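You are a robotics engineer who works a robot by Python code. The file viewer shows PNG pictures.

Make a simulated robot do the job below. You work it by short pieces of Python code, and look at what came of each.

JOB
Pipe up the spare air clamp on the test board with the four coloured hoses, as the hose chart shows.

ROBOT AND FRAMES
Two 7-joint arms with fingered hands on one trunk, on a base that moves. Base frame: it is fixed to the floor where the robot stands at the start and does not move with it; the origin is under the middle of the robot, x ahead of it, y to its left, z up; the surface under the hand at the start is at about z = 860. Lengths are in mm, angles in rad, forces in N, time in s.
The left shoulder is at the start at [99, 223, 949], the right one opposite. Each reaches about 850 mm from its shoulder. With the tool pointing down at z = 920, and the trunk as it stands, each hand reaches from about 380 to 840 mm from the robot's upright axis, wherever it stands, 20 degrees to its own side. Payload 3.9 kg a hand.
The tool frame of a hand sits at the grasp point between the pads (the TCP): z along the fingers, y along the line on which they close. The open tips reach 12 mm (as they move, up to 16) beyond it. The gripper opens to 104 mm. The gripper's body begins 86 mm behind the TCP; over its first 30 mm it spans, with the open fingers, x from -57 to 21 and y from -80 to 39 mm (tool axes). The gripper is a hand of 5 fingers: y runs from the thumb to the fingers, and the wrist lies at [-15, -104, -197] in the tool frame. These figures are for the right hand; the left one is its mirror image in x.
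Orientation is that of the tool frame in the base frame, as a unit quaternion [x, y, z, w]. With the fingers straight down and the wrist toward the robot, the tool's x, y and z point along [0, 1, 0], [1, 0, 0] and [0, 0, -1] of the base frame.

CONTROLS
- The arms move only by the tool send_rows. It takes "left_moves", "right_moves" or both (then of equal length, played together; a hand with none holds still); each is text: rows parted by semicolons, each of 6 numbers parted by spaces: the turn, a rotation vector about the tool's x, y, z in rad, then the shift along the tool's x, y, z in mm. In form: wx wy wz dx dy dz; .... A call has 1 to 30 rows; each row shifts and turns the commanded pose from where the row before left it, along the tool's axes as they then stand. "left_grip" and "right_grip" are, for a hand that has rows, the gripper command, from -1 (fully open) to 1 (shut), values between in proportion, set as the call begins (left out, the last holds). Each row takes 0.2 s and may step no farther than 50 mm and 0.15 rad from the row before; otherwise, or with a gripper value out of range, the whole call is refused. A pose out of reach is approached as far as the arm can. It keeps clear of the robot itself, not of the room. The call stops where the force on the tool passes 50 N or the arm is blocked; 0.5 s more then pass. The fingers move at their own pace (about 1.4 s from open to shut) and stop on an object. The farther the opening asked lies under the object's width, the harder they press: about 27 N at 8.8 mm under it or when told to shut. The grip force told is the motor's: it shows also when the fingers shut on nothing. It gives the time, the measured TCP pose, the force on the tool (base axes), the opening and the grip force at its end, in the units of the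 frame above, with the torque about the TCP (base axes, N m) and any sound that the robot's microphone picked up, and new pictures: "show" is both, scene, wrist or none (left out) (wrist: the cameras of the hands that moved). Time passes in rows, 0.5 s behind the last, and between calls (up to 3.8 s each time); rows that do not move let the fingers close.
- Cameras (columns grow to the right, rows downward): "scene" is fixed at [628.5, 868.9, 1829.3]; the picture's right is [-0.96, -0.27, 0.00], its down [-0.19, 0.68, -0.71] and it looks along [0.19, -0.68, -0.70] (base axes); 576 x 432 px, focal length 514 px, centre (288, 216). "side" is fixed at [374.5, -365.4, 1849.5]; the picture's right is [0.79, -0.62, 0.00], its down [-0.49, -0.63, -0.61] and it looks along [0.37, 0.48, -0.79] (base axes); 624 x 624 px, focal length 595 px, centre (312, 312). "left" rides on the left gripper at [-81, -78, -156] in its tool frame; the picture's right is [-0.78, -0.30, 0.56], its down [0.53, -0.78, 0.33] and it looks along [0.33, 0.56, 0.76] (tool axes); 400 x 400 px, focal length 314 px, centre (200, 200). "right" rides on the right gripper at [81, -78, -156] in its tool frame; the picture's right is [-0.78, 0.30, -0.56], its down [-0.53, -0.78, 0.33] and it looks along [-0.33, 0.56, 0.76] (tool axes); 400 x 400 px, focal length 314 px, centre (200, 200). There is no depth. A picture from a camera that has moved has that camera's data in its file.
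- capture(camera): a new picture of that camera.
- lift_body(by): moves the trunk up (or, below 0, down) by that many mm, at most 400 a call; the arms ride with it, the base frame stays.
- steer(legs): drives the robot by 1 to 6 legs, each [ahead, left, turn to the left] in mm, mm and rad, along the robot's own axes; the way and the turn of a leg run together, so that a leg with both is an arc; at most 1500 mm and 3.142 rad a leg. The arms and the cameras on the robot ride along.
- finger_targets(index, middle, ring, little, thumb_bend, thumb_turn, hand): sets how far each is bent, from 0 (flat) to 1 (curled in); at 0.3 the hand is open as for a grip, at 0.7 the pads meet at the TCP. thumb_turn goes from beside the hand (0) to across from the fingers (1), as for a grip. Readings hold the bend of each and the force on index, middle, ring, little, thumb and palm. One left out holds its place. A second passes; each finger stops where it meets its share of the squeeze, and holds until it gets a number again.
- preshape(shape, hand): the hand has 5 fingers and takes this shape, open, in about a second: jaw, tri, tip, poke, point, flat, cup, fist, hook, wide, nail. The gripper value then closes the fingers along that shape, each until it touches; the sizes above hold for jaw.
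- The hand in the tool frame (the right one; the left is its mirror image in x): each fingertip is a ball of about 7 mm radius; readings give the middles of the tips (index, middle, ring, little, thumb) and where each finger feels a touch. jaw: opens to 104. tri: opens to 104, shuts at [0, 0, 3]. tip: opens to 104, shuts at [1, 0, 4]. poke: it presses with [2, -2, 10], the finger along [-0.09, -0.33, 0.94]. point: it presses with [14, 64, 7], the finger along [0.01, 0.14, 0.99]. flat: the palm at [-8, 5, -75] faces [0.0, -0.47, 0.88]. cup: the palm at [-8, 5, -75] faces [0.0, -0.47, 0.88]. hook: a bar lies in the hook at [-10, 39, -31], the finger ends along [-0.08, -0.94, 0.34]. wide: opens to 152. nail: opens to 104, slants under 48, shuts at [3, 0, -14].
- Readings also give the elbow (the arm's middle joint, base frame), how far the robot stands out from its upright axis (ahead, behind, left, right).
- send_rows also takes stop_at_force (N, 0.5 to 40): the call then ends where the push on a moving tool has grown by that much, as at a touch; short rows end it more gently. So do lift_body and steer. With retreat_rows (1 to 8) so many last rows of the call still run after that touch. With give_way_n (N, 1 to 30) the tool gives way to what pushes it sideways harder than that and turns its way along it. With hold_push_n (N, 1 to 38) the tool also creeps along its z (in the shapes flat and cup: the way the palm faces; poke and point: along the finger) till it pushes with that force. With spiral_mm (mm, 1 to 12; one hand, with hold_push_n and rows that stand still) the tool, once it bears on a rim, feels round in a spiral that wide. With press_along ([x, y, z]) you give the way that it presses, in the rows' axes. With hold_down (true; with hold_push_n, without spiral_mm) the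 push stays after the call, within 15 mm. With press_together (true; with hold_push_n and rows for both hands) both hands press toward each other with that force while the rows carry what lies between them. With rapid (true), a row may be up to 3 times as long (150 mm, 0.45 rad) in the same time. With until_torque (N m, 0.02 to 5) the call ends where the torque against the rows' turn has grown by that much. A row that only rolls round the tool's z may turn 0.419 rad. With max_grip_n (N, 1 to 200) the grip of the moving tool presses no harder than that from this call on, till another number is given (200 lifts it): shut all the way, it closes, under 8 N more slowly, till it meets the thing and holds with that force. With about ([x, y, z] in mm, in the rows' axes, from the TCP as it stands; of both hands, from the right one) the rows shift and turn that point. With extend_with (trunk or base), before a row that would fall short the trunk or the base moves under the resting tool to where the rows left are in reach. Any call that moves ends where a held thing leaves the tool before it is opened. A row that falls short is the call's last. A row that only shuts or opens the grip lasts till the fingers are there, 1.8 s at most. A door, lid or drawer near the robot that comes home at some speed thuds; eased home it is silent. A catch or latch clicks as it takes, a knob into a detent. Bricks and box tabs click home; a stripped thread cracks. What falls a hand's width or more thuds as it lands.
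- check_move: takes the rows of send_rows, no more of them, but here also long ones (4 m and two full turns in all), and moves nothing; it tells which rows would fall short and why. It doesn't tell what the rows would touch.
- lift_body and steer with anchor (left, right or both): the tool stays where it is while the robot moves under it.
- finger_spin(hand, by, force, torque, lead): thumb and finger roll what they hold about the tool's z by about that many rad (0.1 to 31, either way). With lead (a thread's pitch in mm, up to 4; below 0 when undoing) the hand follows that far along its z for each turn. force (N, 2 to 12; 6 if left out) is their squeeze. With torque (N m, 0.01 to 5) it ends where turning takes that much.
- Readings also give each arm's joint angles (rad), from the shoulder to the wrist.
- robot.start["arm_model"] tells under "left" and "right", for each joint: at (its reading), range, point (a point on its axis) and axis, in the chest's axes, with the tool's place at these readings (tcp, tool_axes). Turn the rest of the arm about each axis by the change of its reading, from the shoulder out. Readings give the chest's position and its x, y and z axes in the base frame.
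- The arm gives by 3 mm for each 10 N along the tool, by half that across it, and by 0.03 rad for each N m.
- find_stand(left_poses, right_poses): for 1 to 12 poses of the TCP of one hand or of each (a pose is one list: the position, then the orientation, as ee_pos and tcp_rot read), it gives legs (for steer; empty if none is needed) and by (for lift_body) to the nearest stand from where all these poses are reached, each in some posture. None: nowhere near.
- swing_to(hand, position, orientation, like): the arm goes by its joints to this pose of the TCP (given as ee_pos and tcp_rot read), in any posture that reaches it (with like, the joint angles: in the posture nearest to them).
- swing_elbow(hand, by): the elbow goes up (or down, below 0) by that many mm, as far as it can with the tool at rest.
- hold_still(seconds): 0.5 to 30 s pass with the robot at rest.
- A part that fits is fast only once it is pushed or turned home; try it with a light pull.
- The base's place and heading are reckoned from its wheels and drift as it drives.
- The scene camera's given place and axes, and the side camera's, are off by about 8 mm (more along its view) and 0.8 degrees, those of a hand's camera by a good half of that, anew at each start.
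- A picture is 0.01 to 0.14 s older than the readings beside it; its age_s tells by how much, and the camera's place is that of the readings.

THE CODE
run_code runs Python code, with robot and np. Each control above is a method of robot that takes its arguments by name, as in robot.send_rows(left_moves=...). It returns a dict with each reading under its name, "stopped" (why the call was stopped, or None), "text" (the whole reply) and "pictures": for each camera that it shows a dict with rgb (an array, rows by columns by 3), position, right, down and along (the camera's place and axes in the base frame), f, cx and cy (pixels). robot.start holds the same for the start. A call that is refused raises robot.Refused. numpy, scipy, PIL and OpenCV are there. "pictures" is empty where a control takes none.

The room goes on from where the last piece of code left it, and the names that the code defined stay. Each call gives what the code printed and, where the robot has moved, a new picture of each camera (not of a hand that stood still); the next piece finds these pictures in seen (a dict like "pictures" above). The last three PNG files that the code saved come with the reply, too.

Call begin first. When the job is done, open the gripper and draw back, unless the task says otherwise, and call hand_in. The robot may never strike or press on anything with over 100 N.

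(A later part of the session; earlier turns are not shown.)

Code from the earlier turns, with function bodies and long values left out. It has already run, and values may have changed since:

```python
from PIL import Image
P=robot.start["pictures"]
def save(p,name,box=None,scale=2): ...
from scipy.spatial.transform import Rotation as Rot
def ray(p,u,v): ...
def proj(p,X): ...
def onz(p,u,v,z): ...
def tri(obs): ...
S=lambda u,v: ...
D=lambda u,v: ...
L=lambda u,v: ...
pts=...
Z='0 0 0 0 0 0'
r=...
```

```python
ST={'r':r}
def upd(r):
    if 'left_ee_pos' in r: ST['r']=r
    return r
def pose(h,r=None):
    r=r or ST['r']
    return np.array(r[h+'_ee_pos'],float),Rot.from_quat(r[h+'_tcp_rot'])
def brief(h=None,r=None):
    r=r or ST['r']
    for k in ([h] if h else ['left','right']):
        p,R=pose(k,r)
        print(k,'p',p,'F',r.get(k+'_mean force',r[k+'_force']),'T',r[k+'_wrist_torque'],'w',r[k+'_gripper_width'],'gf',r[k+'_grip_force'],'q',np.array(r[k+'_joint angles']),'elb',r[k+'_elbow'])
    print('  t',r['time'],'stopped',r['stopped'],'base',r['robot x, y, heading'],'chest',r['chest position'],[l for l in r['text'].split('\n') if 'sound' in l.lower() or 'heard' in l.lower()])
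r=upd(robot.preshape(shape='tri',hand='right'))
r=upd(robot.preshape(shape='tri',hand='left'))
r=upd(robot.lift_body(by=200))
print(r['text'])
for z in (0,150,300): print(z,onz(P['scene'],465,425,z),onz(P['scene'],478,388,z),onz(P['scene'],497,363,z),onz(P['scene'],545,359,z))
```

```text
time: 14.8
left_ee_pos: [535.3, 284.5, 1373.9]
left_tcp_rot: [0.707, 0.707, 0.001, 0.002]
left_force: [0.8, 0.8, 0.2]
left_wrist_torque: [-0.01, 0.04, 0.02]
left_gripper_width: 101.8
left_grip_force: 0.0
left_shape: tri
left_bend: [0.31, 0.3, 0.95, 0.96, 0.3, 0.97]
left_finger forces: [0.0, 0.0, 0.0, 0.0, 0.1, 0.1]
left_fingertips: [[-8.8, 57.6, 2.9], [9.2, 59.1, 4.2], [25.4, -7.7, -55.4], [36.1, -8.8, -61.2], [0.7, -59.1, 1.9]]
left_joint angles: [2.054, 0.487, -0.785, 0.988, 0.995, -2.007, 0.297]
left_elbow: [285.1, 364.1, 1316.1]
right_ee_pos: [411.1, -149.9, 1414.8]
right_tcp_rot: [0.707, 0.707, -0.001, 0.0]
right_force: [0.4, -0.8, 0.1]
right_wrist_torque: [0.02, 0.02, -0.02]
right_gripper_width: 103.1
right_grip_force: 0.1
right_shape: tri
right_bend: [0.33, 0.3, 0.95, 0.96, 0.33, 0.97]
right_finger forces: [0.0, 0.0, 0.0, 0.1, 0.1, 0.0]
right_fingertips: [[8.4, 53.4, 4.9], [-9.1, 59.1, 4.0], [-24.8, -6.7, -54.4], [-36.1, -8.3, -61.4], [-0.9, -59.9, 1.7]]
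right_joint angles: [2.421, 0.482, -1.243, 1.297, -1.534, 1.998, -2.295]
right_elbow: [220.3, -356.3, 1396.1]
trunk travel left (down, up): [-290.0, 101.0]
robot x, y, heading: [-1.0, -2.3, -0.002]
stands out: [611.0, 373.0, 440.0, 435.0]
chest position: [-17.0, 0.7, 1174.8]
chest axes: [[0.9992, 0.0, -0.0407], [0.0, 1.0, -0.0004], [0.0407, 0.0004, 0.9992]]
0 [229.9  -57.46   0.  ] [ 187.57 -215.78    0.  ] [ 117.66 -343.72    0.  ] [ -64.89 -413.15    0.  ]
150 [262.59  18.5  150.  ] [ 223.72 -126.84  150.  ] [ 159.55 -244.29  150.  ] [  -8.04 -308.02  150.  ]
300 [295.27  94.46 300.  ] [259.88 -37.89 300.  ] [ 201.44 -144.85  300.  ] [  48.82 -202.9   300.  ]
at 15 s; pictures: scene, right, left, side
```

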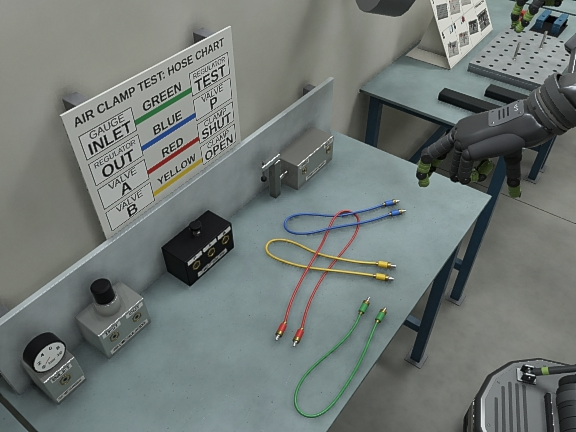

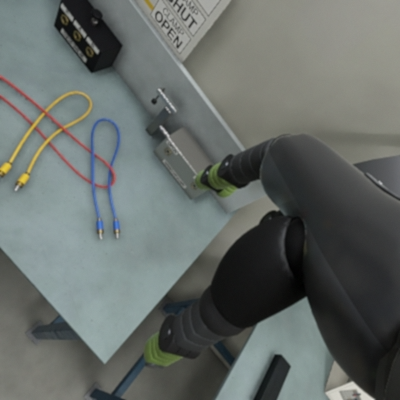

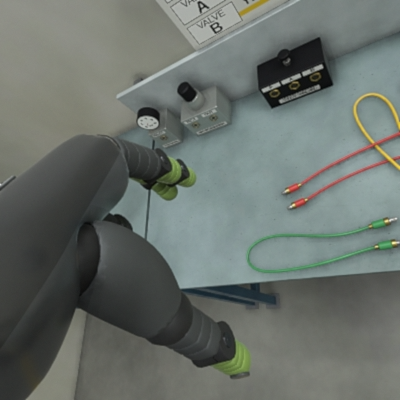

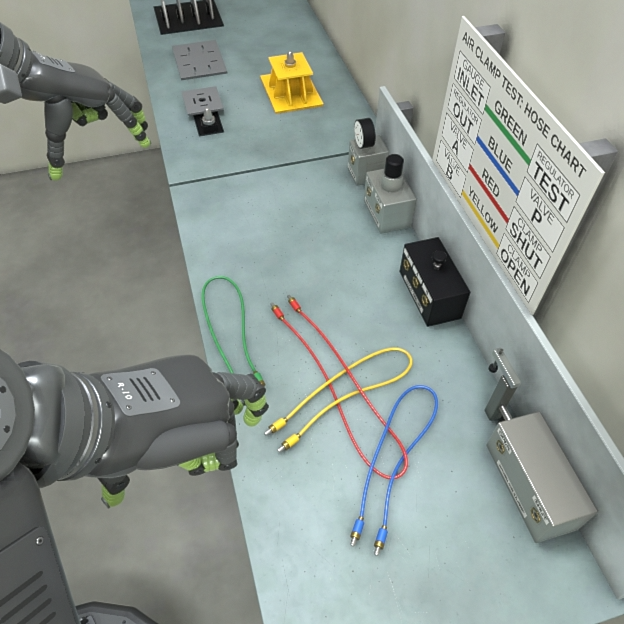

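```python
from scipy.optimize import least_squares
AM=robot.start['arm_model']
def rotm(a,t):
    K=np.array([[0,-a[2],a[1]],[a[2],0,-a[0]],[-a[1],a[0],0]]);return np.eye(3)+np.sin(t)*K+(1-np.cos(t))*K@K
MOD={h:dict(at=np.array(AM[h]['at']),rng=np.array(AM[h]['range']),pt=np.array(AM[h]['point']),ax=np.array(AM[h]['axis'])/np.linalg.norm(AM[h]['axis'],axis=1)[:,None],tcp=np.array(AM[h]['tcp']),R=np.array(AM[h]['tool_axes']).T) for h in ('left','right')}
def chest(r=None):
    r=r or ST['r']; return np.array(r['chest position'],float),np.array(r['chest axes']).T
def fk(h,q,ch=None,full=False):
    m=MOD[h];c,C=ch or chest()
    R=np.eye(3);t=np.zeros(3);pts=[];axs=[]
    for i in range(7):
        pts.append(c+C@(R@m['pt'][i]+t));axs.append(C@R@m['ax'][i])
        Ri=rotm(m['ax'][i],q[i]-m['at'][i]);ti=m['pt'][i]-Ri@m['pt'][i]
        t=R@ti+t;R=R@Ri
    p=c+C@(R@m['tcp']+t);Rt=C@R@m['R']
    return (p,Rt,np.array(pts),np.array(axs)) if full else (p,Rt)
for h in MOD:
    p,R=fk(h,ST['r'][h+'_joint angles']);print(p,pose(h)[0],(Rot.from_matrix(R).inv()*pose(h)[1]).as_rotvec())
TH=np.arctan2(-339,846.7)
N=np.array([np.cos(TH),np.sin(TH),0]);LV=np.array([-np.sin(TH),np.cos(TH),0]);UP=np.array([0,0,1.])
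def B(n,l,z): return n*N+l*LV+z*UP
def toB(p): return np.array([p@N,p@LV,p[2]])
for k,o in pts.items(): print(k,toB(tri(o)[0]))
def drive_to(n,l,yaw=0,**kw):
    x,y,th=ST['r']['robot x, y, heading']
    d=B(n,l,0)[:2]-[x,y];a=d@[np.cos(th),np.sin(th)];b=d@[-np.sin(th),np.cos(th)]
    return upd(robot.steer(legs=[[float(a),float(b),float(TH+yaw-th)]],**kw))
r=upd(robot.steer(legs=[[0,0,float(TH)]]))
r=drive_to(60,450)
brief()
```

```text
[ 531.64  283.75 1375.02] [ 535.3  284.5 1373.9] [-0.  0.  0.]
[ 407.71 -150.13 1417.02] [ 411.1 -149.9 1414.8] [ 0. -0.  0.]
INLET [908.21 917.47 908.51]
TEST [908.13 796.37 908.81]
OUT [908.48 736.13 908.31]
P [908.21 554.73 908.74]
A [908.05 505.38 907.71]
B [908.27 454.97 908.71]
c1 [909.86 126.47 903.68]
c2 [908.26   5.39 907.27]
g1 [545.36 395.11 868.78]
g2 [504.16 391.99 867.39]
r1 [659.9  549.92 864.3 ]
r2 [620.87 539.07 865.33]
y1 [573.26 255.91 861.17]
y2 [559.05 293.21 862.04]
b1 [670.38  55.53 862.41]
b2 [637.24  79.04 863.85]
boardTopL [1005.16  991.31 1051.1 ]
corner [ 460.53 -155.28  852.43]
left p [ 819.1  452.4 1374.8] F [-0.2, -0.6, -0.1] T [-0.02, -0.02, 0.0] w 101.8 gf 0.0 q [ 2.06  0.49 -0.79  0.99  1.   -2.01  0.29] elb [615.9, 621.7, 1313.7]
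right p [ 543.4   97.9 1417.4] F [-0.4, 0.2, 0.0] T [-0.01, 0.0, -0.02] w 103.1 gf 0.1 q [ 2.42  0.48 -1.24  1.3  -1.53  2.   -2.29] elb [290.9, -28.5, 1395.2]
  t 20.1 stopped None base [220.2, 392.2, -0.38] chest [203.5, 394.6, 1174.4] []
at 20 s; pictures: scene, right, left, side
```

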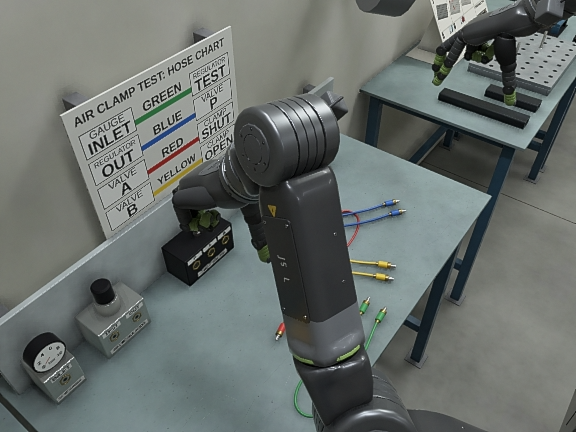

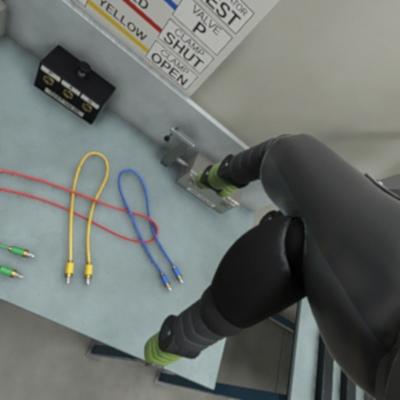

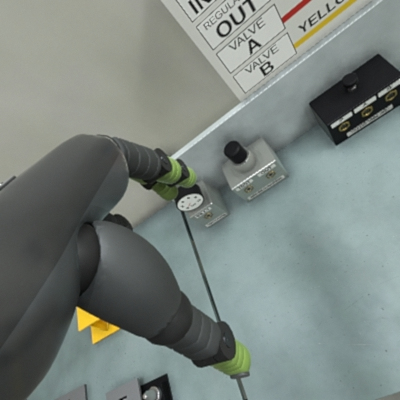

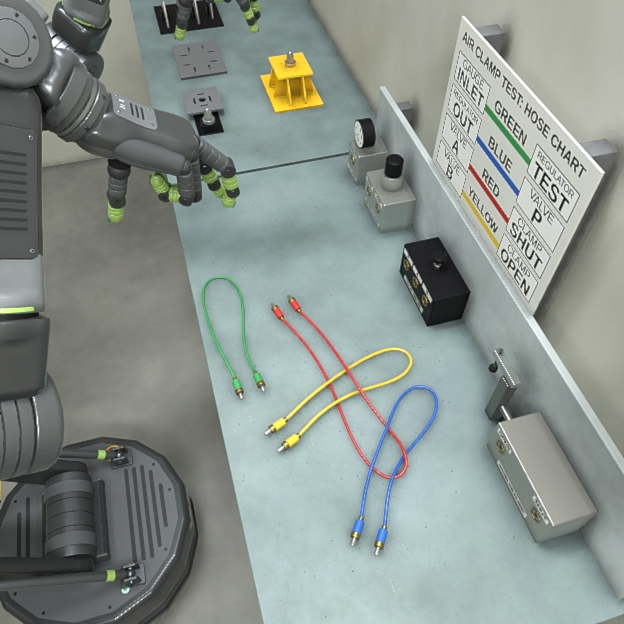

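```python
CAM={'right':dict(p=np.array([81.,-78,-156]),R=np.array([[-0.78,0.30,-0.56],[-0.53,-0.78,0.33],[-0.33,0.56,0.76]]).T),
     'left':dict(p=np.array([-81.,-78,-156]),R=np.array([[-0.78,-0.30,0.56],[0.53,-0.78,0.33],[0.33,0.56,0.76]]).T)}
for h in CAM:
    p,R=pose(h);c=seen[h]
    CAM[h]=dict(p=R.inv().apply(c['position']-p),R=R.as_matrix().T@np.array([c['right'],c['down'],c['along']]).T)
    CAM[h]['R']=Rot.from_matrix(CAM[h]['R']).as_matrix()
    print(CAM[h])
def ik(h,p,R,q0,ch=None,iters=60,wq=0.0,margin=0.05):
    m=MOD[h];q=np.array(q0,float);lo=m['rng'][:,0]+margin;hi=m['rng'][:,1]-margin
    ch=ch or chest()
    for it in range(iters):
        pp,RR,pts_,axs=fk(h,q,ch,True)
        e=np.r_[(p-pp)/300,Rot.from_matrix(R@RR.T).as_rotvec()]
        if np.linalg.norm(e)<1e-3: return q,True
        J=np.vstack([np.cross(axs,pp-pts_).T/300,axs.T])
        act=np.ones(7)
        for k in range(3):
            Ja=J*act;dq=Ja.T@np.linalg.solve(Ja@Ja.T+1e-3*np.eye(6),e)
            bad=((q>=hi)&(dq>0))|((q<=lo)&(dq<0))
            if not bad.any():break
            act[bad]=0
        s=np.abs(dq).max()
        if s>0.4:dq*=0.4/s
        q=np.clip(q+dq,lo,hi)
    return q,False
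rng_=np.random.default_rng(0)
def iks(h,p,R,ch=None,n=25):
    out=[];m=MOD[h];ch=ch or chest()
    for i in range(n):
        q0=m['rng'][:,0]+(0.15+0.7*rng_.random(7))*(m['rng'][:,1]-m['rng'][:,0])
        q,ok=ik(h,p,R,q0,ch)
        if ok:
            mar=np.minimum(q-m['rng'][:,0],m['rng'][:,1]-q).min()
            out.append((mar,q,fk(h,q,ch,True)[2][3]))
    return sorted(out,key=lambda a:-a[0])
def rows_between(p0,R0,p1,R1,step=40,astep=0.12,n=None):
    rv=(R0.inv()*R1).as_rotvec()
    n=n or max(1,int(np.ceil(max(np.linalg.norm(p1-p0)/step,np.linalg.norm(rv)/astep))))
    rows=[]
    for i in range(n):
        Ri=R0*Rot.from_rotvec(rv*i/n)
        rows.append(np.r_[rv/n,Ri.inv().apply((p1-p0)/n)])
    return rows
def txt(rows): return '; '.join(' '.join('%.5f'%v for v in r) for r in rows)
def asR(R): return R if isinstance(R,Rot) else Rot.from_matrix(R)
def move(h,p1,R1=None,step=40,astep=0.12,grip=None,**kw):
    p0,R0=pose(h);R1=R0 if R1 is None else asR(R1)
    rows=rows_between(p0,R0,np.array(p1,float),R1,step,astep)
    for i in range(0,len(rows),30):
        a={h+'_moves':txt(rows[i:i+30])}
        if grip is not None:a[h+'_grip']=grip
        r=upd(robot.send_rows(**a,**kw))
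        if r['stopped']: print('STOPPED',r['stopped']);break
    p,R=pose(h)
    e=np.linalg.norm(p-p1);ea=(R.inv()*R1).magnitude()
    if e>3 or ea>0.03: print('off by',toB(p-p1),ea)
    return r
def check(h,p1,R1):
    p0,R0=pose(h);rows=rows_between(p0,R0,np.array(p1,float),asR(R1))
    return robot.check_move(**{h+'_moves':txt(rows[:30])})['text']
def look_pose(h,cpos,target,roll,px=(130,200)):
    # tool pose that puts the camera at cpos with target at pixel px
    d=np.array(target,float)-cpos;d/=np.linalg.norm(d)
    dc=np.array([(px[0]-200)/314,(px[1]-200)/314,1]);dc/=np.linalg.norm(dc)
    def fr(v,u):
        a=np.cross(u,v);a/=np.linalg.norm(a);return np.array([a,np.cross(v,a),v]).T
    Rc=rotm(d,roll)@fr(d,-UP+np.array([1e-3,0,0]))@fr(dc,np.array([0,1.,0])).T
    Rt=Rc@CAM[h]['R'].T
    return cpos-Rt@CAM[h]['p'],Rt
for roll in np.arange(-3,3.2,0.5):
    p,R=look_pose('right',B(330,-30,1150),B(200,450,800),roll)
    s=iks('right',p,R,n=8)
    if s: print(roll,toB(p),s[0][0],s[0][1],toB(s[0][2]))
```

```text
{'p': array([  80.16,  -77.99, -154.53]), 'R': array([[-0.77, -0.54, -0.33],
       [ 0.3 , -0.77,  0.56],
       [-0.56,  0.33,  0.76]])}
{'p': array([ -81.77,  -75.8 , -155.37]), 'R': array([[-0.78,  0.53,  0.34],
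       [-0.29, -0.78,  0.55],
       [ 0.56,  0.33,  0.76]])}
-3.0 [ 251.74  127.78 1076.72] 0.28879536903821945 [ 0.69  2.25 -0.89  2.22 -0.44  1.37 -1.23] [ -28.92  -46.38 1333.67]
-2.5 [ 272.33  140.27 1086.21] 0.20765885982104781 [ 2.04  1.83 -1.64  2.2  -0.66  1.8  -0.02] [  20.92 -103.27 1144.64]
-2.0 [ 297.43  146.53 1085.47] 0.40233939547131214 [ 0.34  2.06 -0.36  2.11 -0.35  1.51  0.  ] [  53.2   -73.72 1320.17]
-1.5 [ 320.91  145.02 1074.68] 0.2871439227189443 [-0.77  1.61  0.99  1.98 -0.53  1.72  0.89] [ 108.78 -108.21 1186.3 ]
-1.0 [ 337.01  136.11 1056.48] 0.4108447971998903 [-0.36  1.86  0.28  1.84 -0.33  1.6   1.04] [ 135.46  -93.89 1256.93]
-0.5 [ 341.79  121.98 1035.32] 0.30300769636093117 [ 1.23  1.43 -1.18  1.73 -0.51  1.7   1.7 ] [ 141.24 -103.52 1156.43]
0.0 [ 334.09  106.09 1016.4 ] 0.36207479268991816 [ 1.23  1.47 -1.31  1.67 -0.47  1.65  2.03] [ 128.79 -105.76 1158.59]
0.5 [ 315.78   92.34 1004.33] 0.4357910622382717 [ 0.75  1.56 -0.94  1.67 -0.45  1.57  2.38] [ 101.18 -108.99 1165.23]
1.0 [ 291.35   84.08 1002.08] 0.3204794179645474 [-0.48  1.25  0.52  1.74  2.41 -1.69 -0.08] [  47.53  -95.34 1082.03]
1.5 [ 266.79   83.34 1010.2 ] 0.2754238524586976 [-0.66  1.1   0.81  1.85  2.3  -1.73  0.46] [   2.84  -80.62 1061.45]
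2.0 [ 248.1    90.31 1026.69] 0.2230657813355601 [-0.93  1.05  1.09  1.99  2.28 -1.71  0.96] [ -36.53  -74.79 1081.86]
2.5 [ 239.86  103.27 1047.53] 0.3966867595029031 [ 1.65  2.08 -1.62  2.12 -0.75  1.58 -1.77] [ -63.12  -77.09 1166.31]
3.0 [ 244.08  119.05 1067.6 ] 0.30924325763647653 [ 1.55  2.07 -1.41  2.2  -0.71  1.62 -1.16] [ -59.18  -78.8  1184.72]
at 20 s; pictures: none, as the robot has not moved
```

```python
CAM['right']['p']=np.array([81.,-78,-156]);CAM['left']['p']=np.array([-81.,-78,-156])
def swing(h,p,R,like=None):
    a=dict(hand=h,position=[float(v) for v in p],orientation=[float(v) for v in asR(R).as_quat()])
    if like is not None:a['like']=[float(v) for v in like]
    r=upd(robot.swing_to(**a))
    if r['stopped']:print('STOPPED',r['stopped'])
    return r
def cap(c):
    return robot.capture(camera=c)['pictures'][c]
p,R=look_pose('right',B(330,-30,1150),B(200,450,800),-1.0)
q,ok=ik('right',p,R,[1.2,1.4,-1.18,1.73,-0.51,1.7,1.5]);print(q,ok)
swing('right',p,R,q);brief('right')
c1=cap('right');save(c1,'a.png',None,2.5)
```

```text
[ 1.26  1.45 -1.1   1.85 -0.54  1.73  1.34] True
right p [ 364.7    1.3 1055.8] F [0.9, 0.0, 0.2] T [-0.01, 0.01, 0.01] w 103.1 gf 0.1 q [ 1.28  1.45 -1.12  1.85 -0.53  1.73  1.34] elb [87.9, -147.7, 1162.2]
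  t 25.3 stopped None base [220.1, 392.2, -0.38] chest [201.5, 393.7, 1174.8] []
at 25 s; pictures: scene, right, side, a.png
```

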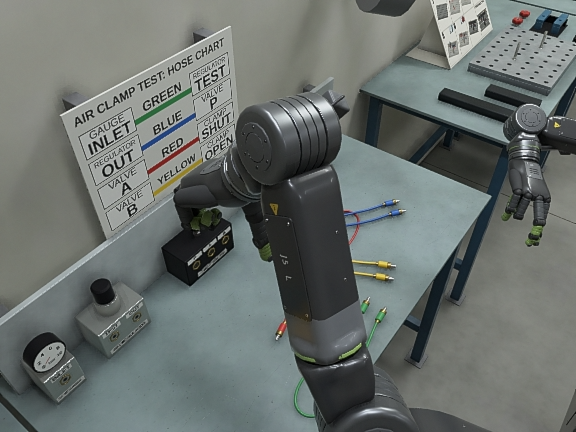

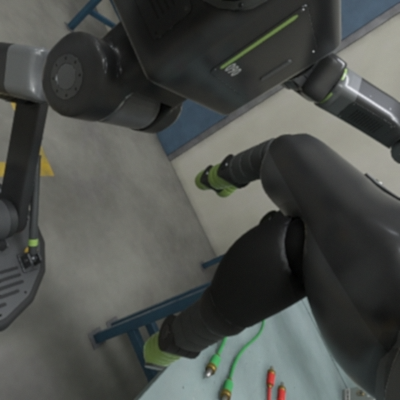

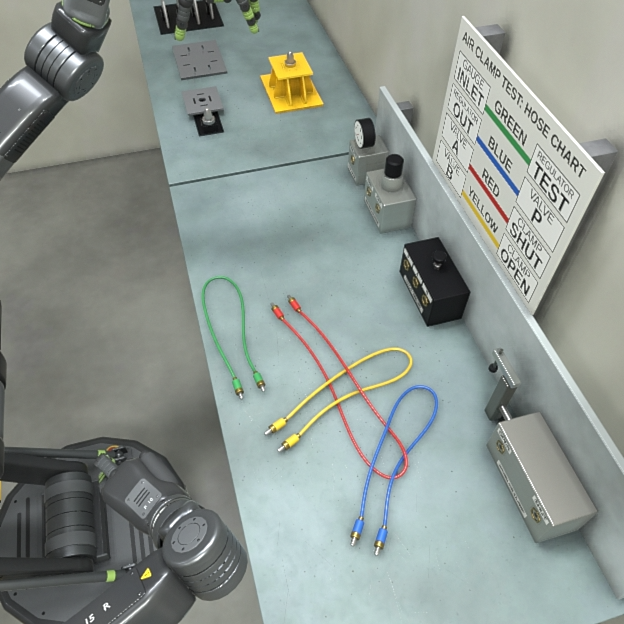

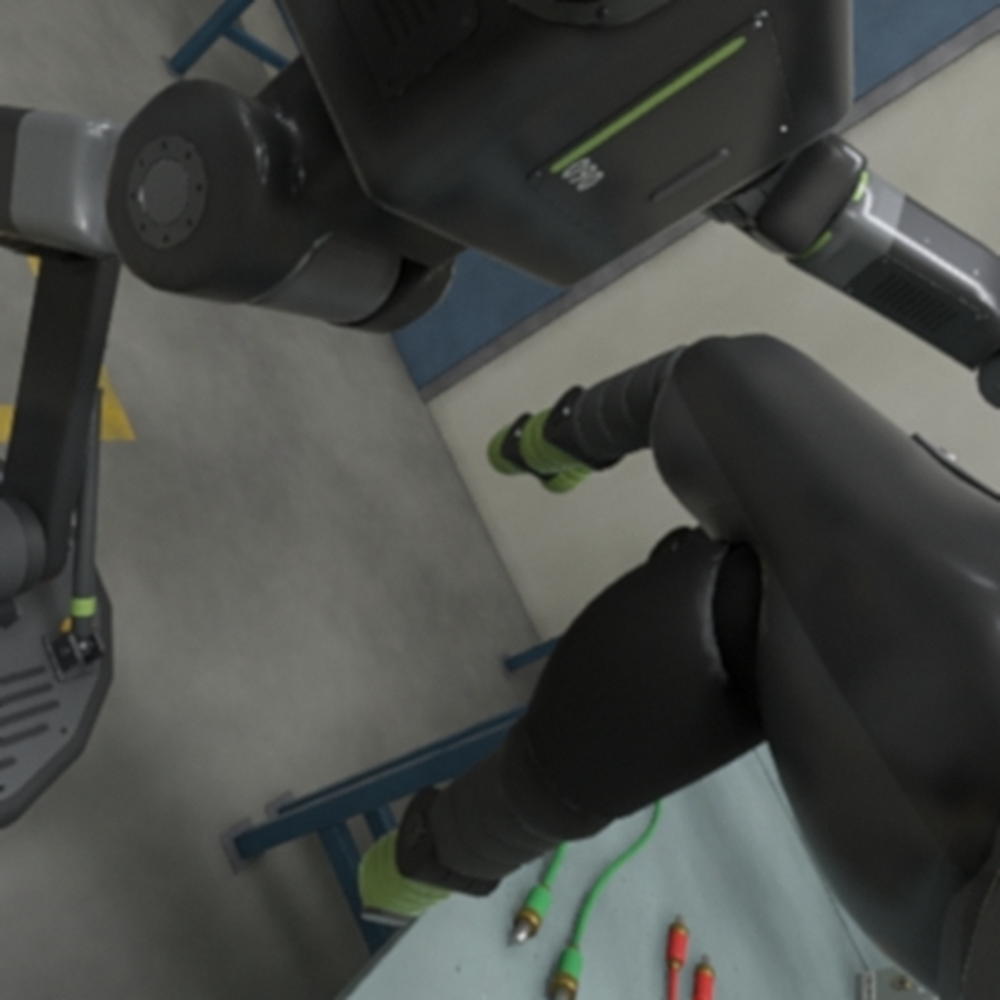

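```python
def onplane(p,u,v,nrm,d0):
    o,d=ray(p,u,v); return o+d*(d0-o@nrm)/(d@nrm)
print('leg foot',toB(onz(c1,240/2.5,845/2.5,0)),toB(onz(c1,285/2.5,805/2.5,0)))
print('right leg',toB(onz(P['scene'],416,359,0)))
print('waist',toB(onplane(c1,160/2.5,190/2.5,LV,330)),toB(onplane(c1,250/2.5,300/2.5,LV,370)))
print('chest corner',toB(onplane(c1,375/2.5,200/2.5,LV,350)),toB(onplane(c1,565/2.5,283/2.5,LV,550)))
print('base front',toB(onz(seen['side'],196,520,150)))
# plug directions
for k,(a,b) in {'g1':(D(262,777),D(283,824)),'g2':(D(211,792),D(228,845)),'r1':(D(376,628),D(347,591)),'r2':(D(332,646),D(306,609)),'y1':(D(377,936),D(322,976)),'y2':(D(345,896),D(290,935)),'b1':(D(586,1165),D(567,1235)),'b2':(D(528,1143),D(507,1212))}.items():
    A_=toB(onz(*a,868));B_=toB(onz(*b,868));d=B_-A_
    print(k,A_,B_,np.linalg.norm(d),np.degrees(np.arctan2(d[1],d[0])))
def toolR(h,ang,tilt):
    a=np.cos(ang)*N+np.sin(ang)*LV
    f=a*np.cos(tilt)+UP*np.sin(tilt);z=a*np.sin(tilt)-UP*np.cos(tilt)
    x=f if h=='right' else -f
    return np.array([x,np.cross(z,x),z]).T
def chest_at(n,l,yaw=0):
    c,C=chest();x,y,th=ST['r']['robot x, y, heading']
    Rz=rotm(UP,TH+yaw-th)
    return B(n,l,0)+Rz@(c-np.array([x,y,0])),Rz@C
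for h in ('left','right'):
  for tilt in (0,0.25):
    for n_ in (250,300,350):
        res=[]
        for dl in (-400,-300,-200,-100,0,100,200,300,400):
            s=iks(h,B(885,0,910),toolR(h,0,tilt),chest_at(n_,-dl),n=5)
            res.append('%5.2f'%s[0][0] if s else '  -  ')
        print(h,tilt,n_,' '.join(res))
```

```text
leg foot [496.92 927.47   0.  ] [ 481.3  1049.43    0.  ]
right leg [497.23 -97.45  -0.  ]
waist [ 11.88 330.   867.64] [ 82.29 370.   866.29]
chest corner [ 96.1  350.   985.02] [ 128.37  550.   1012.18]
base front [323.03 427.24 150.  ]
g1 [547.22 414.92 868.  ] [553.18 369.89 868.  ] 45.42728654275581 -82.45615017143348
g2 [506.64 412.69 868.  ] [509.5  363.85 868.  ] 48.921926146896965 -86.6534605721007
r1 [670.65 530.17 868.  ] [657.63 575.15 868.  ] 46.82967594345399 106.14858314234473
r2 [630.82 522.27 868.  ] [619.57 565.98 868.  ] 45.129564294118914 104.43409646067175
y1 [596.7  261.35 868.  ] [551.2 242.6 868. ] 49.201948873099084 -157.60347903302906
y2 [582.76 298.53 868.  ] [536.89 279.55 868.  ] 49.6409758524649 -157.5202346795242
b1 [683.94  66.9  868.  ] [657.04  29.11 868.  ] 46.39418796862319 -125.44109817661332
b2 [652.32  90.97 868.  ] [625.03  53.12 868.  ] 46.6620953915179 -125.79274826373904
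left 0 250   -     -     -     -     -     -    0.18  0.27  0.32
left 0 300   -     -     -     -     -    0.18  0.07  0.13  0.32
left 0 350   -     -     -     -    0.09  0.07   -    0.13  0.43
left 0.25 250   -     -     -     -     -    0.06  0.15  0.34  0.45
left 0.25 300   -     -     -     -     -    0.35  0.25  0.11  0.31
left 0.25 350   -     -     -     -     -    0.16  0.09  0.22  0.19
right 0 250  0.37  0.24  0.34   -     -     -     -     -     -  
right 0 300  0.21  0.31  0.07  0.24   -     -     -     -     -  
right 0 350  0.11  0.09  0.09   -    0.12   -     -     -     -  
right 0.25 250  0.32  0.28  0.12  0.32   -     -     -     -     -  
right 0.25 300  0.44  0.42  0.07  0.24  0.11   -     -     -     -  
right 0.25 350  0.20  0.32  0.08   -    0.11   -     -     -     -
at 25 s; pictures: none, as the robot has not moved
```

```python
for k,o in {'regknob':[S(251,718),D(611,249),L(385,92)],'gauge':[S(122,889),D(521,184),L(277,236)],'vknob':[S(488,562),D(723,489)],'vtopR':[S(578,560),D(708,605)],'vtopL':[S(470,657),D(637,463),L(655,82)],'clamptop':[S(833,340),D(1008,1162)],'chartTR':[S(576,66),D(1137,280)],'chartBR':[S(602,350),D(958,637)],'boardR':[S(834,194),(P['right'],342,156)]}.items():
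    X,e=tri(o);print(k,toB(X),e)
R=toolR('right',np.radians(110),0.0)
p=B(480,150,1180)
s=iks('right',p,R,n=20)
for a in s[:6]:print(a[0],a[1],toB(a[2]))
```

```text
regknob [ 949.17  766.93 1012.72] [10.4, 4.8, 5.9]
gauge [918.73 916.84 983.16] [8.7, 4.7, 4.2]
vknob [948.96 506.87 972.29] [5.6, 5.6]
vtopR [909.86 428.04 934.06] [4.3, 4.3]
vtopL [907.23 580.22 941.77] [10.6, 6.3, 4.7]
clamptop [912.91 -22.3  935.94] [3.5, 3.5]
chartTR [1007.19  274.26 1351.14] [5.5, 5.5]
chartBR [1003.55  273.41 1053.98] [4.0, 4.0]
boardR [ 982.57 -119.43 1057.81] [1.5, 1.5]
0.5248278722931805 [-0.28  2.04  0.74  1.95  1.92 -1.11  0.35] [ 142.31  -69.43 1320.07]
0.45931007400319057 [ 1.84  1.19 -1.14  1.95  1.62 -1.55  0.44] [ 209.17  -81.44 1212.09]
0.3727776840834004 [-0.78  1.93  1.37  1.95  1.75 -1.35  0.41] [ 176.51  -83.84 1260.1 ]
0.3250132304335671 [-0.06  2.24  0.37  1.95  2.14 -0.89  0.22] [ 116.05  -35.85 1378.97]
0.299382493041914 [ 1.73  1.17 -1.    1.95 -1.55  1.6  -2.7 ] [ 217.9   -78.76 1200.44]
0.2798091701130503 [ 1.51  1.09 -0.72  1.95  1.51 -1.73  0.44] [ 240.21  -68.45 1172.52]
at 25 s; pictures: none, as the robot has not moved
```

```python
q,ok=ik('right',p,R,[1.84,1.19,-1.14,1.95,1.62,-1.55,0.44])
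swing('right',p,R,q);brief('right')
drive_to(240,580);brief()
def best_look(h,cpos,target,px,q0=None,rolls=np.arange(-3,3.2,0.4)):
    out=[]
    for roll in rolls:
        p,R=look_pose(h,cpos,target,roll,px)
        s=iks(h,p,R,n=4)
        if s:
            w=fk(h,s[0][1],None,True)[2][5]
            print(round(roll,2),'tcp',toB(p),'wrist',toB(w),round(s[0][0],2),s[0][1],'elb',toB(s[0][2]))
best_look('left',B(720,800,1120),B(908,800,910),(260,150))
```

```text
Traceback (most recent call last):
  File "code10", line 3, in <module>
    swing('right',p,R,q);brief('right')
    ~~~~~^^^^^^^^^^^^^^^
  File "code7", line 6, in swing
    r=upd(robot.swing_to(**a))
          ~~~~~~~~~~~~~~^^^^^
Refused: it found no way there; nothing moved
at 25 s; pictures: scene, side
```

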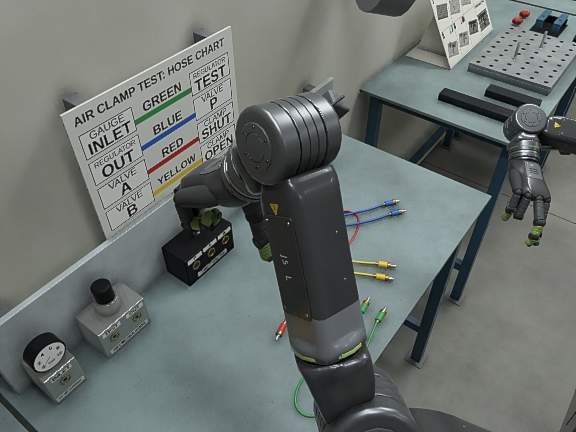

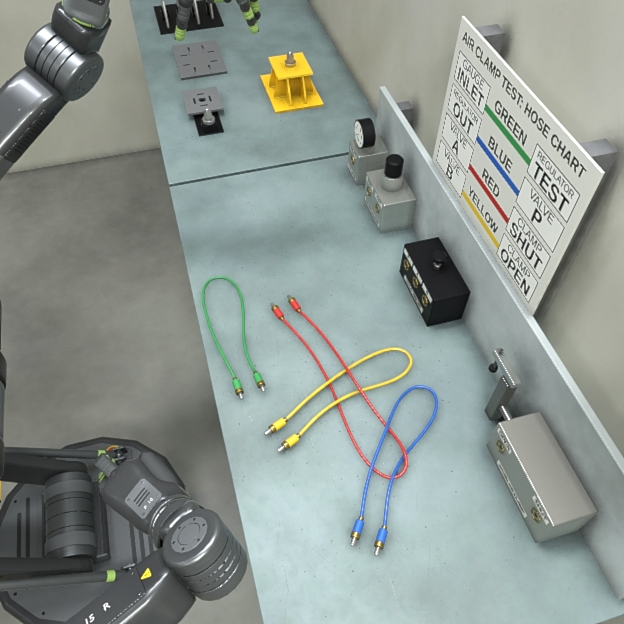

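```python
def ik_swivel(h,p,R,q0,ch=None,elbz=None):
    return ik(h,p,R,q0,ch)
for h,sg in (('right',-1),('left',1)):
    print(h)
    for ang in range(-180,180,30):
        p=B(60+500,450+sg*250,900)
        s=iks(h,p,toolR(h,np.radians(ang),0.17),n=24)
        line=''
        for br in (1,-1):
            t=[a for a in s if a[1][5]*br>0 and a[1][0]>0.3 and a[1][2]<0]
            line+=('%s m%.2f   '%(t[0][1],t[0][0]) if t else ' none '+' '*45)
        print(ang,line)
print(pose('right')[1].as_matrix().T@np.array([N,LV,UP]).T)
```

```text
right
-180 [ 1.36  0.77 -1.38  1.16 -1.08  1.43  1.93] m0.58   [ 1.29  0.75 -1.25  1.16  1.98 -1.48 -1.18] m0.53   
-150 [ 1.34  0.54 -1.26  0.88 -1.24  1.83  1.48] m0.18   [ 1.42  0.56 -1.46  0.88  2.05 -1.76 -1.69] m0.25   
-120 [ 1.74  0.27 -2.46  0.73 -0.47  1.74  0.76] m0.10   [ 1.73  0.29 -2.41  0.73  2.63 -1.75 -2.36] m0.15   
-90 [ 1.67  0.29 -2.11  0.83 -1.01  1.89  0.51] m0.12   [ 1.63  0.31 -1.98  0.83  2.03 -1.93 -2.61] m0.07   
-60 [ 1.86  0.2  -2.44  1.09 -0.99  1.68  0.13] m0.12   [ 1.67  0.34 -2.    1.09  1.79 -1.91 -2.91] m0.09   
-30 [ 1.84  0.35 -2.22  1.4  -1.45  1.69 -0.06] m0.32    none                                              
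0  none                                              [ 1.76  0.54 -2.04  1.68  1.25 -1.7   2.78] m0.22   
30  none                                              [ 1.3   0.77 -1.44  1.9   0.71 -1.79  2.15] m0.22   
60 [ 1.8   0.89 -2.08  1.99 -2.33  1.16 -1.19] m0.48   [ 1.84  0.88 -2.13  1.99  0.82 -1.14  1.97] m0.43   
90 [ 1.4   1.08 -1.58  1.93 -2.21  0.93 -2.03] m0.58   [ 0.79  0.94 -0.78  1.93  0.83 -1.22  0.84] m0.58   
120 [ 0.56  0.43 -0.05  1.74 -2.28  1.64  2.95] m0.06   [ 1.22  1.07 -1.31  1.74  1.45 -0.86  0.15] m0.78   
150 [ 1.99  0.78 -2.49  1.46 -0.37  0.69  2.02] m0.08   [ 1.27  0.95 -1.31  1.46  1.89 -1.08 -0.64] m0.93   
left
-180 [ 1.49  0.8  -1.64  1.13 -0.9   1.37  1.83] m0.64   [ 1.34  0.79 -1.35  1.13  2.05 -1.46 -1.25] m0.54   
-150 [ 0.86  0.8  -0.62  1.43 -1.59  1.42  2.5 ] m0.50   [ 1.17  0.96 -1.17  1.43  1.86 -1.15 -0.68] m0.86   
-120 [ 0.55  0.5  -0.05  1.71 -2.21  1.6   2.94] m0.07   [ 1.03  1.07 -1.06  1.71  1.44 -0.95  0.07] m0.80   
-90 [ 0.72  0.96 -0.68  1.92 -2.29  1.21 -2.37] m0.57   [ 0.64  0.89 -0.55  1.92  0.82 -1.28  0.7 ] m0.60   
-60 [ 1.03  0.96 -1.12  1.99 -2.51  1.44 -1.61] m0.35   [ 1.27  1.01 -1.43  1.99  0.7  -1.35  1.65] m0.52   
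-30 [ 1.05  0.77 -1.12  1.91 -2.6   1.87 -1.18] m0.14   [ 1.64  0.81 -1.88  1.91  0.88 -1.57  2.3 ] m0.44   
0 [ 1.49  0.66 -1.66  1.7  -2.14  1.91 -0.5 ] m0.09   [ 1.61  0.64 -1.84  1.7   1.11 -1.82  2.7 ] m0.19   
30 [ 1.74  0.46 -2.05  1.42 -1.61  1.8  -0.08] m0.20    none                                              
60 [ 1.86  0.26 -2.43  1.11 -1.03  1.68  0.12] m0.14   [ 1.62  0.41 -1.89  1.11  1.69 -1.96 -2.93] m0.05   
90 [ 1.79  0.23 -2.52  0.84 -0.69  1.76  0.36] m0.05   [ 1.6   0.36 -1.92  0.84  1.96 -1.96 -2.63] m0.05   
120 [ 1.64  0.39 -2.08  0.72 -0.81  1.84  0.84] m0.17   [ 1.73  0.32 -2.41  0.73  2.61 -1.76 -2.39] m0.15   
150 [ 1.71  0.52 -2.2   0.85 -0.53  1.58  1.22] m0.36   [ 1.29  0.55 -1.13  0.85  1.8  -1.89 -1.69] m0.11   
[[-0.77 -0.59 -0.24]
 [-0.63  0.69  0.35]
 [-0.04  0.43 -0.9 ]]
at 25 s; pictures: none, as the robot has not moved
```

```python
p,R=pose('right')
move('right',p+B(-20,-80,130));brief('right')
drive_to(240,580);brief()
def best_look(h,cpos,target,px,rolls=np.arange(-3,3.2,0.4)):
    for roll in rolls:
        p,R=look_pose(h,cpos,target,roll,px)
        s=[a for a in iks(h,p,R,n=8) if a[1][5]*ST['r'][h+'_joint angles'][5]>0]
        if s:
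            w=fk(h,s[0][1],None,True)[2][5]
            print(round(roll,2),'tcp',toB(p),'wrist',toB(w),round(s[0][0],2),s[0][1],'elb',toB(s[0][2]))
best_look('left',B(720,800,1120),B(908,800,910),(260,150))
```

```text
off by [  0.3   11.36 -12.4 ] 0.005988972735910328
right p [ 320.9  -55.1 1173.4] F [0.1, 0.6, 0.3] T [-0.03, -0.03, 0.04] w 103.1 gf 0.1 q [ 2.86  1.41 -2.52  1.62 -0.29  2.01  1.37] elb [67.2, -140.0, 1232.3]
  t 28.8 stopped None base [220.1, 392.2, -0.38] chest [202.2, 392.9, 1175.5] []
left p [1035.4  509.6 1375.5] F [-0.3, -0.8, -0.1] T [0.01, 0.0, 0.0] w 101.8 gf 0.0 q [ 2.06  0.49 -0.79  0.99  1.   -2.    0.29] elb [831.2, 676.0, 1314.0]
right p [ 536.7   -0.4 1173.5] F [-0.2, 0.2, 0.0] T [0.0, -0.03, 0.02] w 103.1 gf 0.2 q [ 2.86  1.41 -2.52  1.62 -0.29  2.01  1.37] elb [287.3, -80.7, 1229.3]
  t 31.1 stopped None base [436.8, 441.6, -0.378] chest [417.8, 450.9, 1175.6] []
-3.0 tcp [ 881.58  757.06 1024.97] wrist [ 723.72  707.79 1175.57] 0.59 [ 1.45  0.55 -1.34  1.57  0.8  -1.42 -1.65] elb [ 545.68  949.69 1134.68]
-2.6 tcp [ 865.77  738.25 1010.82] wrist [ 694.62  699.56 1149.52] 0.69 [ 1.6   0.59 -1.63  1.69  0.83 -1.31 -1.82] elb [ 542.25  960.8  1169.92]
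-2.2 tcp [845.75 729.19 992.9 ] wrist [ 665.41  707.18 1123.38] 0.63 [ 1.77  0.6  -1.94  1.82  0.81 -1.18 -1.98] elb [ 536.28  966.69 1212.09]
-1.8 tcp [824.68 731.31 974.04] wrist [ 640.75  729.47 1101.29] 0.33 [ 1.23  0.72 -1.33  1.92  0.53 -1.4  -2.67] elb [ 500.83  997.78 1083.43]
-1.4 tcp [805.89 744.28 957.21] wrist [ 624.48  762.9  1086.72] 0.08 [ 0.81  0.69 -0.85  1.99  0.38 -1.44  2.92] elb [450.58 994.43 997.09]
-1.0 tcp [792.35 766.04 945.09] wrist [ 619.09  802.24 1081.96] 0.47 [ 0.42  0.21 -0.13  2.01  0.14 -1.53  1.8 ] elb [397.09 863.35 884.83]
-0.6 tcp [786.18 793.16 939.57] wrist [ 625.69  841.1  1087.88] 0.54 [ 1.38  1.05 -1.57  1.98  0.64 -0.98  2.4 ] elb [ 433.46 1070.92 1133.93]
-0.2 tcp [788.38 821.36 941.54] wrist [ 643.04  873.6  1103.34] 0.61 [ 0.58  0.7  -0.36  1.9   0.6  -1.34  1.27] elb [ 405.56 1003.41  966.84]
0.2 tcp [798.58 846.19 950.67] wrist [ 668.39  894.38 1126.08] 0.66 [ 0.69  0.74 -0.39  1.8   0.72 -1.35  0.82] elb [ 424.1  1010.61  989.33]
0.6 tcp [815.18 863.73 965.53] wrist [ 697.84  900.39 1152.39] 0.14 [-1.02  2.26  0.75  1.67  1.3  -0.55  0.95] elb [ 456.15 1039.95 1270.7 ]
1.0 tcp [835.56 871.2  983.78] wrist [ 726.39  890.44 1178.11] 0.26 [ 0.92 -0.07  0.38  1.55 -0.06 -1.75 -0.78] elb [523.45 779.89 981.95]
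1.4 tcp [ 856.5   867.44 1002.52] wrist [ 750.3   866.29 1199.36] 0.39 [ 1.    0.43 -0.31  1.45  0.55 -1.62 -0.58] elb [ 515.24  927.32 1017.97]
1.8 tcp [ 874.69  853.02 1018.81] wrist [ 765.07  831.65 1212.6 ] 0.37 [ 1.08  0.38 -0.39  1.39  0.51 -1.64 -0.92] elb [ 532.57  909.56 1034.4 ]
2.2 tcp [ 887.27  830.24 1030.07] wrist [ 768.64  792.02 1215.79] 0.54 [ 1.32  0.55 -0.94  1.38  0.82 -1.47 -0.99] elb [ 537.7   953.23 1103.75]
2.6 tcp [ 892.24  802.68 1034.52] wrist [ 760.38  753.67 1208.41] 0.78 [ 1.81  0.58 -1.78  1.42  1.21 -1.12 -1.03] elb [ 538.33  959.15 1227.21]
3.0 tcp [ 888.82  774.7  1031.46] wrist [ 741.74  722.6  1191.7 ] 0.44 [ 1.24  0.45 -0.94  1.5   0.63 -1.57 -1.64] elb [ 545.06  923.07 1077.64]
at 31 s; pictures: scene, right, left, side
```

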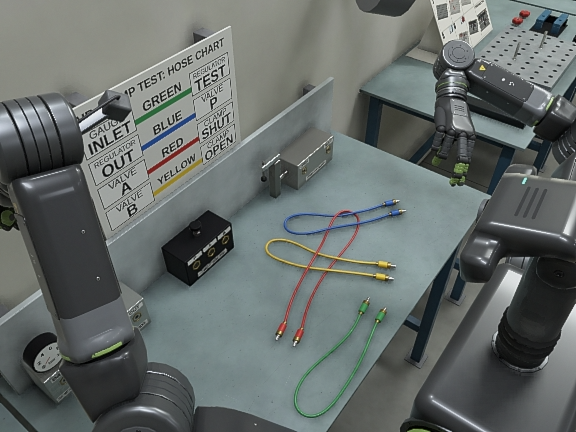

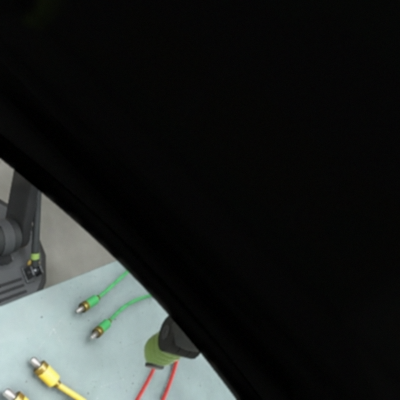

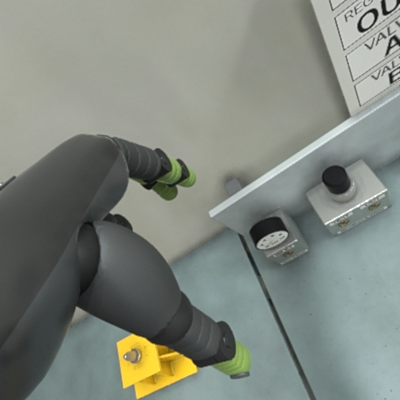

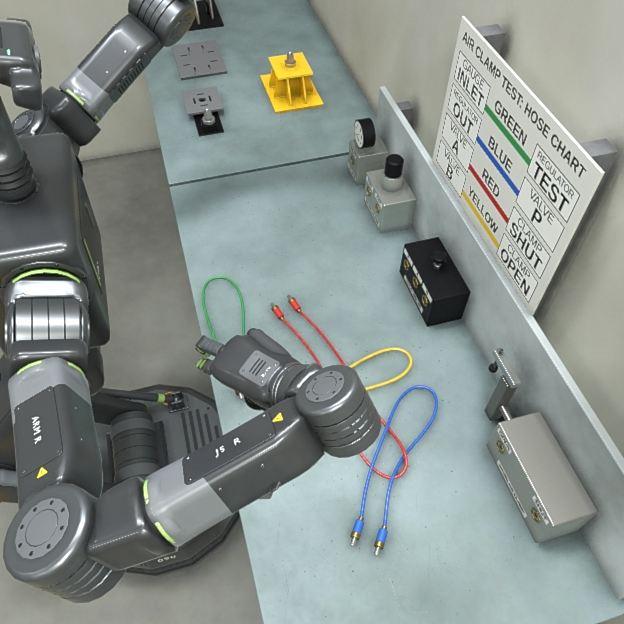

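```python
OBS={'table':([460,-160,820],[1060,2500,860]),'board':([985,-125,860],[1010,1000,1057]),'chart':([1002,270,1050],[1060,770,1355]),'wall':([1055,-2000,0],[1200,3000,2500]),
'gaugebox':([908,885,860],[990,950,945]),'dial':([915,886,945],[950,948,1015]),'reg':([908,708,860],[990,824,945]),'regknob':([925,742,945],[975,792,1018]),
'valve':([908,425,860],[990,584,942]),'vknob':([935,492,942],[965,522,980]),'clamp':([908,-25,860],[990,157,942]),'clamparm':([925,157,860],[975,270,985])}
HS=[((0,0,-25),30),((-10,25,-50),25),((-15,30,-85),30),((-40,15,-55),22),((0,-45,-50),25),((-15,-20,-110),45),((-15,-60,-150),45),((-15,-104,-197),60),((81,-78,-156),30)]
def clear(h,p,R,q=None,ch=None,fingers=True):
    R=asR(R).as_matrix();sg=np.array([1 if h=='right' else -1,1,1])
    S_=[(p+R@(np.array(c)*sg),r_,'h%d'%i) for i,(c,r_) in enumerate(HS) if fingers or i>0]
    if q is not None:
        pt=fk(h,q,ch,True)[2]
        for t in np.linspace(0,1,5): S_.append((pt[3]*(1-t)+pt[5]*t,65,'arm'))
    best=(1e9,None,None)
    for c,r_,nm in S_:
        cb=toB(c)
        for k,(lo,hi) in OBS.items():
            d=np.linalg.norm(np.maximum(0,np.maximum(np.array(lo)-cb,cb-np.array(hi))))-r_
            if d<best[0]:best=(round(float(d)),nm,k)
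    return best
def pathclear(h,p1,R1,fingers=True):
    p0,R0=pose(h);rv=(R0.inv()*asR(R1)).as_rotvec()
    return min([clear(h,p0+(p1-p0)*t,R0*Rot.from_rotvec(rv*t),fingers=fingers) for t in np.linspace(0,1,12)],key=lambda a:a[0])
def go(h,p1,R1=None,minc=15,**kw):
    R1=pose(h)[1] if R1 is None else asR(R1)
    c=pathclear(h,p1,R1)
    if c[0]<minc: raise Exception('clearance %s'%(c,))
    return move(h,p1,R1,**kw)
def zoom(p,u,v,half=30,scale=12,name=None,marks=()):
    from PIL import ImageDraw
    u0=int(round(u))-half;v0=int(round(v))-half
    im=Image.fromarray(p['rgb']).crop((u0,v0,u0+2*half,v0+2*half)).resize((2*half*scale,2*half*scale),Image.BICUBIC)
    d=ImageDraw.Draw(im);st=10 if half<=60 else 20
    for a in range(-(-u0//st)*st,u0+2*half,st): d.line([((a-u0)*scale,0),((a-u0)*scale,8)],fill='white');d.text(((a-u0)*scale+2,8),str(a),fill='yellow')
    for a in range(-(-v0//st)*st,v0+2*half,st): d.line([(0,(a-v0)*scale),(8,(a-v0)*scale)],fill='white');d.text((10,(a-v0)*scale-4),str(a),fill='yellow')
    for m in marks:
        x=(m[0]-u0)*scale;y=(m[1]-v0)*scale;col=m[2] if len(m)>2 else 'red'
        d.line([(x-5,y),(x+5,y)],fill=col);d.line([(x,y-5),(x,y+5)],fill=col)
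    if name:im.save(name)
    return im
def sheet(ims,name,cols=None):
    cols=cols or len(ims);w=max(i.width for i in ims);h=max(i.height for i in ims)
    o=Image.new('RGB',(w*cols,h*(-(-len(ims)//cols))))
    for k,i in enumerate(ims):o.paste(i,((k%cols)*w,(k//cols)*h))
    o.save(name)
def full(p,s=2): return Image.fromarray(p['rgb']).resize((int(p['rgb'].shape[1]*s),int(p['rgb'].shape[0]*s)),Image.LANCZOS)
print(check('right',B(600,100,1080),toolR('right',np.radians(-170),0.0)))
go('right',B(600,100,1080),toolR('right',np.radians(-170),0.0),grip=0.5);brief('right')
V=[]
def view(h):
    c=cap(h);c['tp'],c['tR']=pose(h);c['h']=h;c['q']=ST['r'][h+'_joint angles'];c['base']=ST['r']['robot x, y, heading'];c['tips']=np.array(ST['r'][h+'_fingertips']);return c
p,R=look_pose('left',B(720,840,1120),B(908,840,910),0.4,(270,140))
print(toB(p),pathclear('left',p,R),check('left',p,R))
go('left',p,R,grip=0.5);brief('left')
V.append(view('left'));save(V[-1],'a.png',None,3)
```

```text
every row is in reach
right fingertips at the last pose, as now bent (base frame): [[596.0, -75.0, 1076.0], [614.0, -73.0, 1076.0], [617.0, -141.0, 1135.0], [628.0, -145.0, 1141.0], [582.0, -188.0, 1078.0]]
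right p [ 594.9 -130.4 1080.6] F [0.4, -0.2, -0.6] T [0.01, -0.03, 0.04] w 25.1 gf 0.1 q [ 2.39  1.32 -2.23  1.32 -0.78  1.83  1.48] elb [325.5, -89.4, 1230.3]
  t 33.0 stopped None base [436.7, 441.6, -0.378] chest [418.9, 450.5, 1172.8] []
[802.44 903.24 958.18] (65, 'h2', 'dial') every row is in reach
left fingertips at the last pose, as now bent (base frame): [[1134.0, 517.0, 960.0], [1140.0, 533.0, 956.0], [1080.0, 576.0, 1007.0], [1081.0, 588.0, 1011.0], [1023.0, 557.0, 952.0]]
left p [1081.2  539.7  956.9] F [0.2, 0.2, 0.6] T [-0.01, -0.01, -0.01] w 25.9 gf 0.1 q [ 1.15  1.09 -1.05  1.71  1.03 -1.06  0.79] elb [787.0, 849.9, 1106.9]
  t 36.2 stopped None base [436.7, 441.6, -0.378] chest [417.8, 451.3, 1174.9] []
at 36 s; pictures: scene, right, left, side, a.png
```

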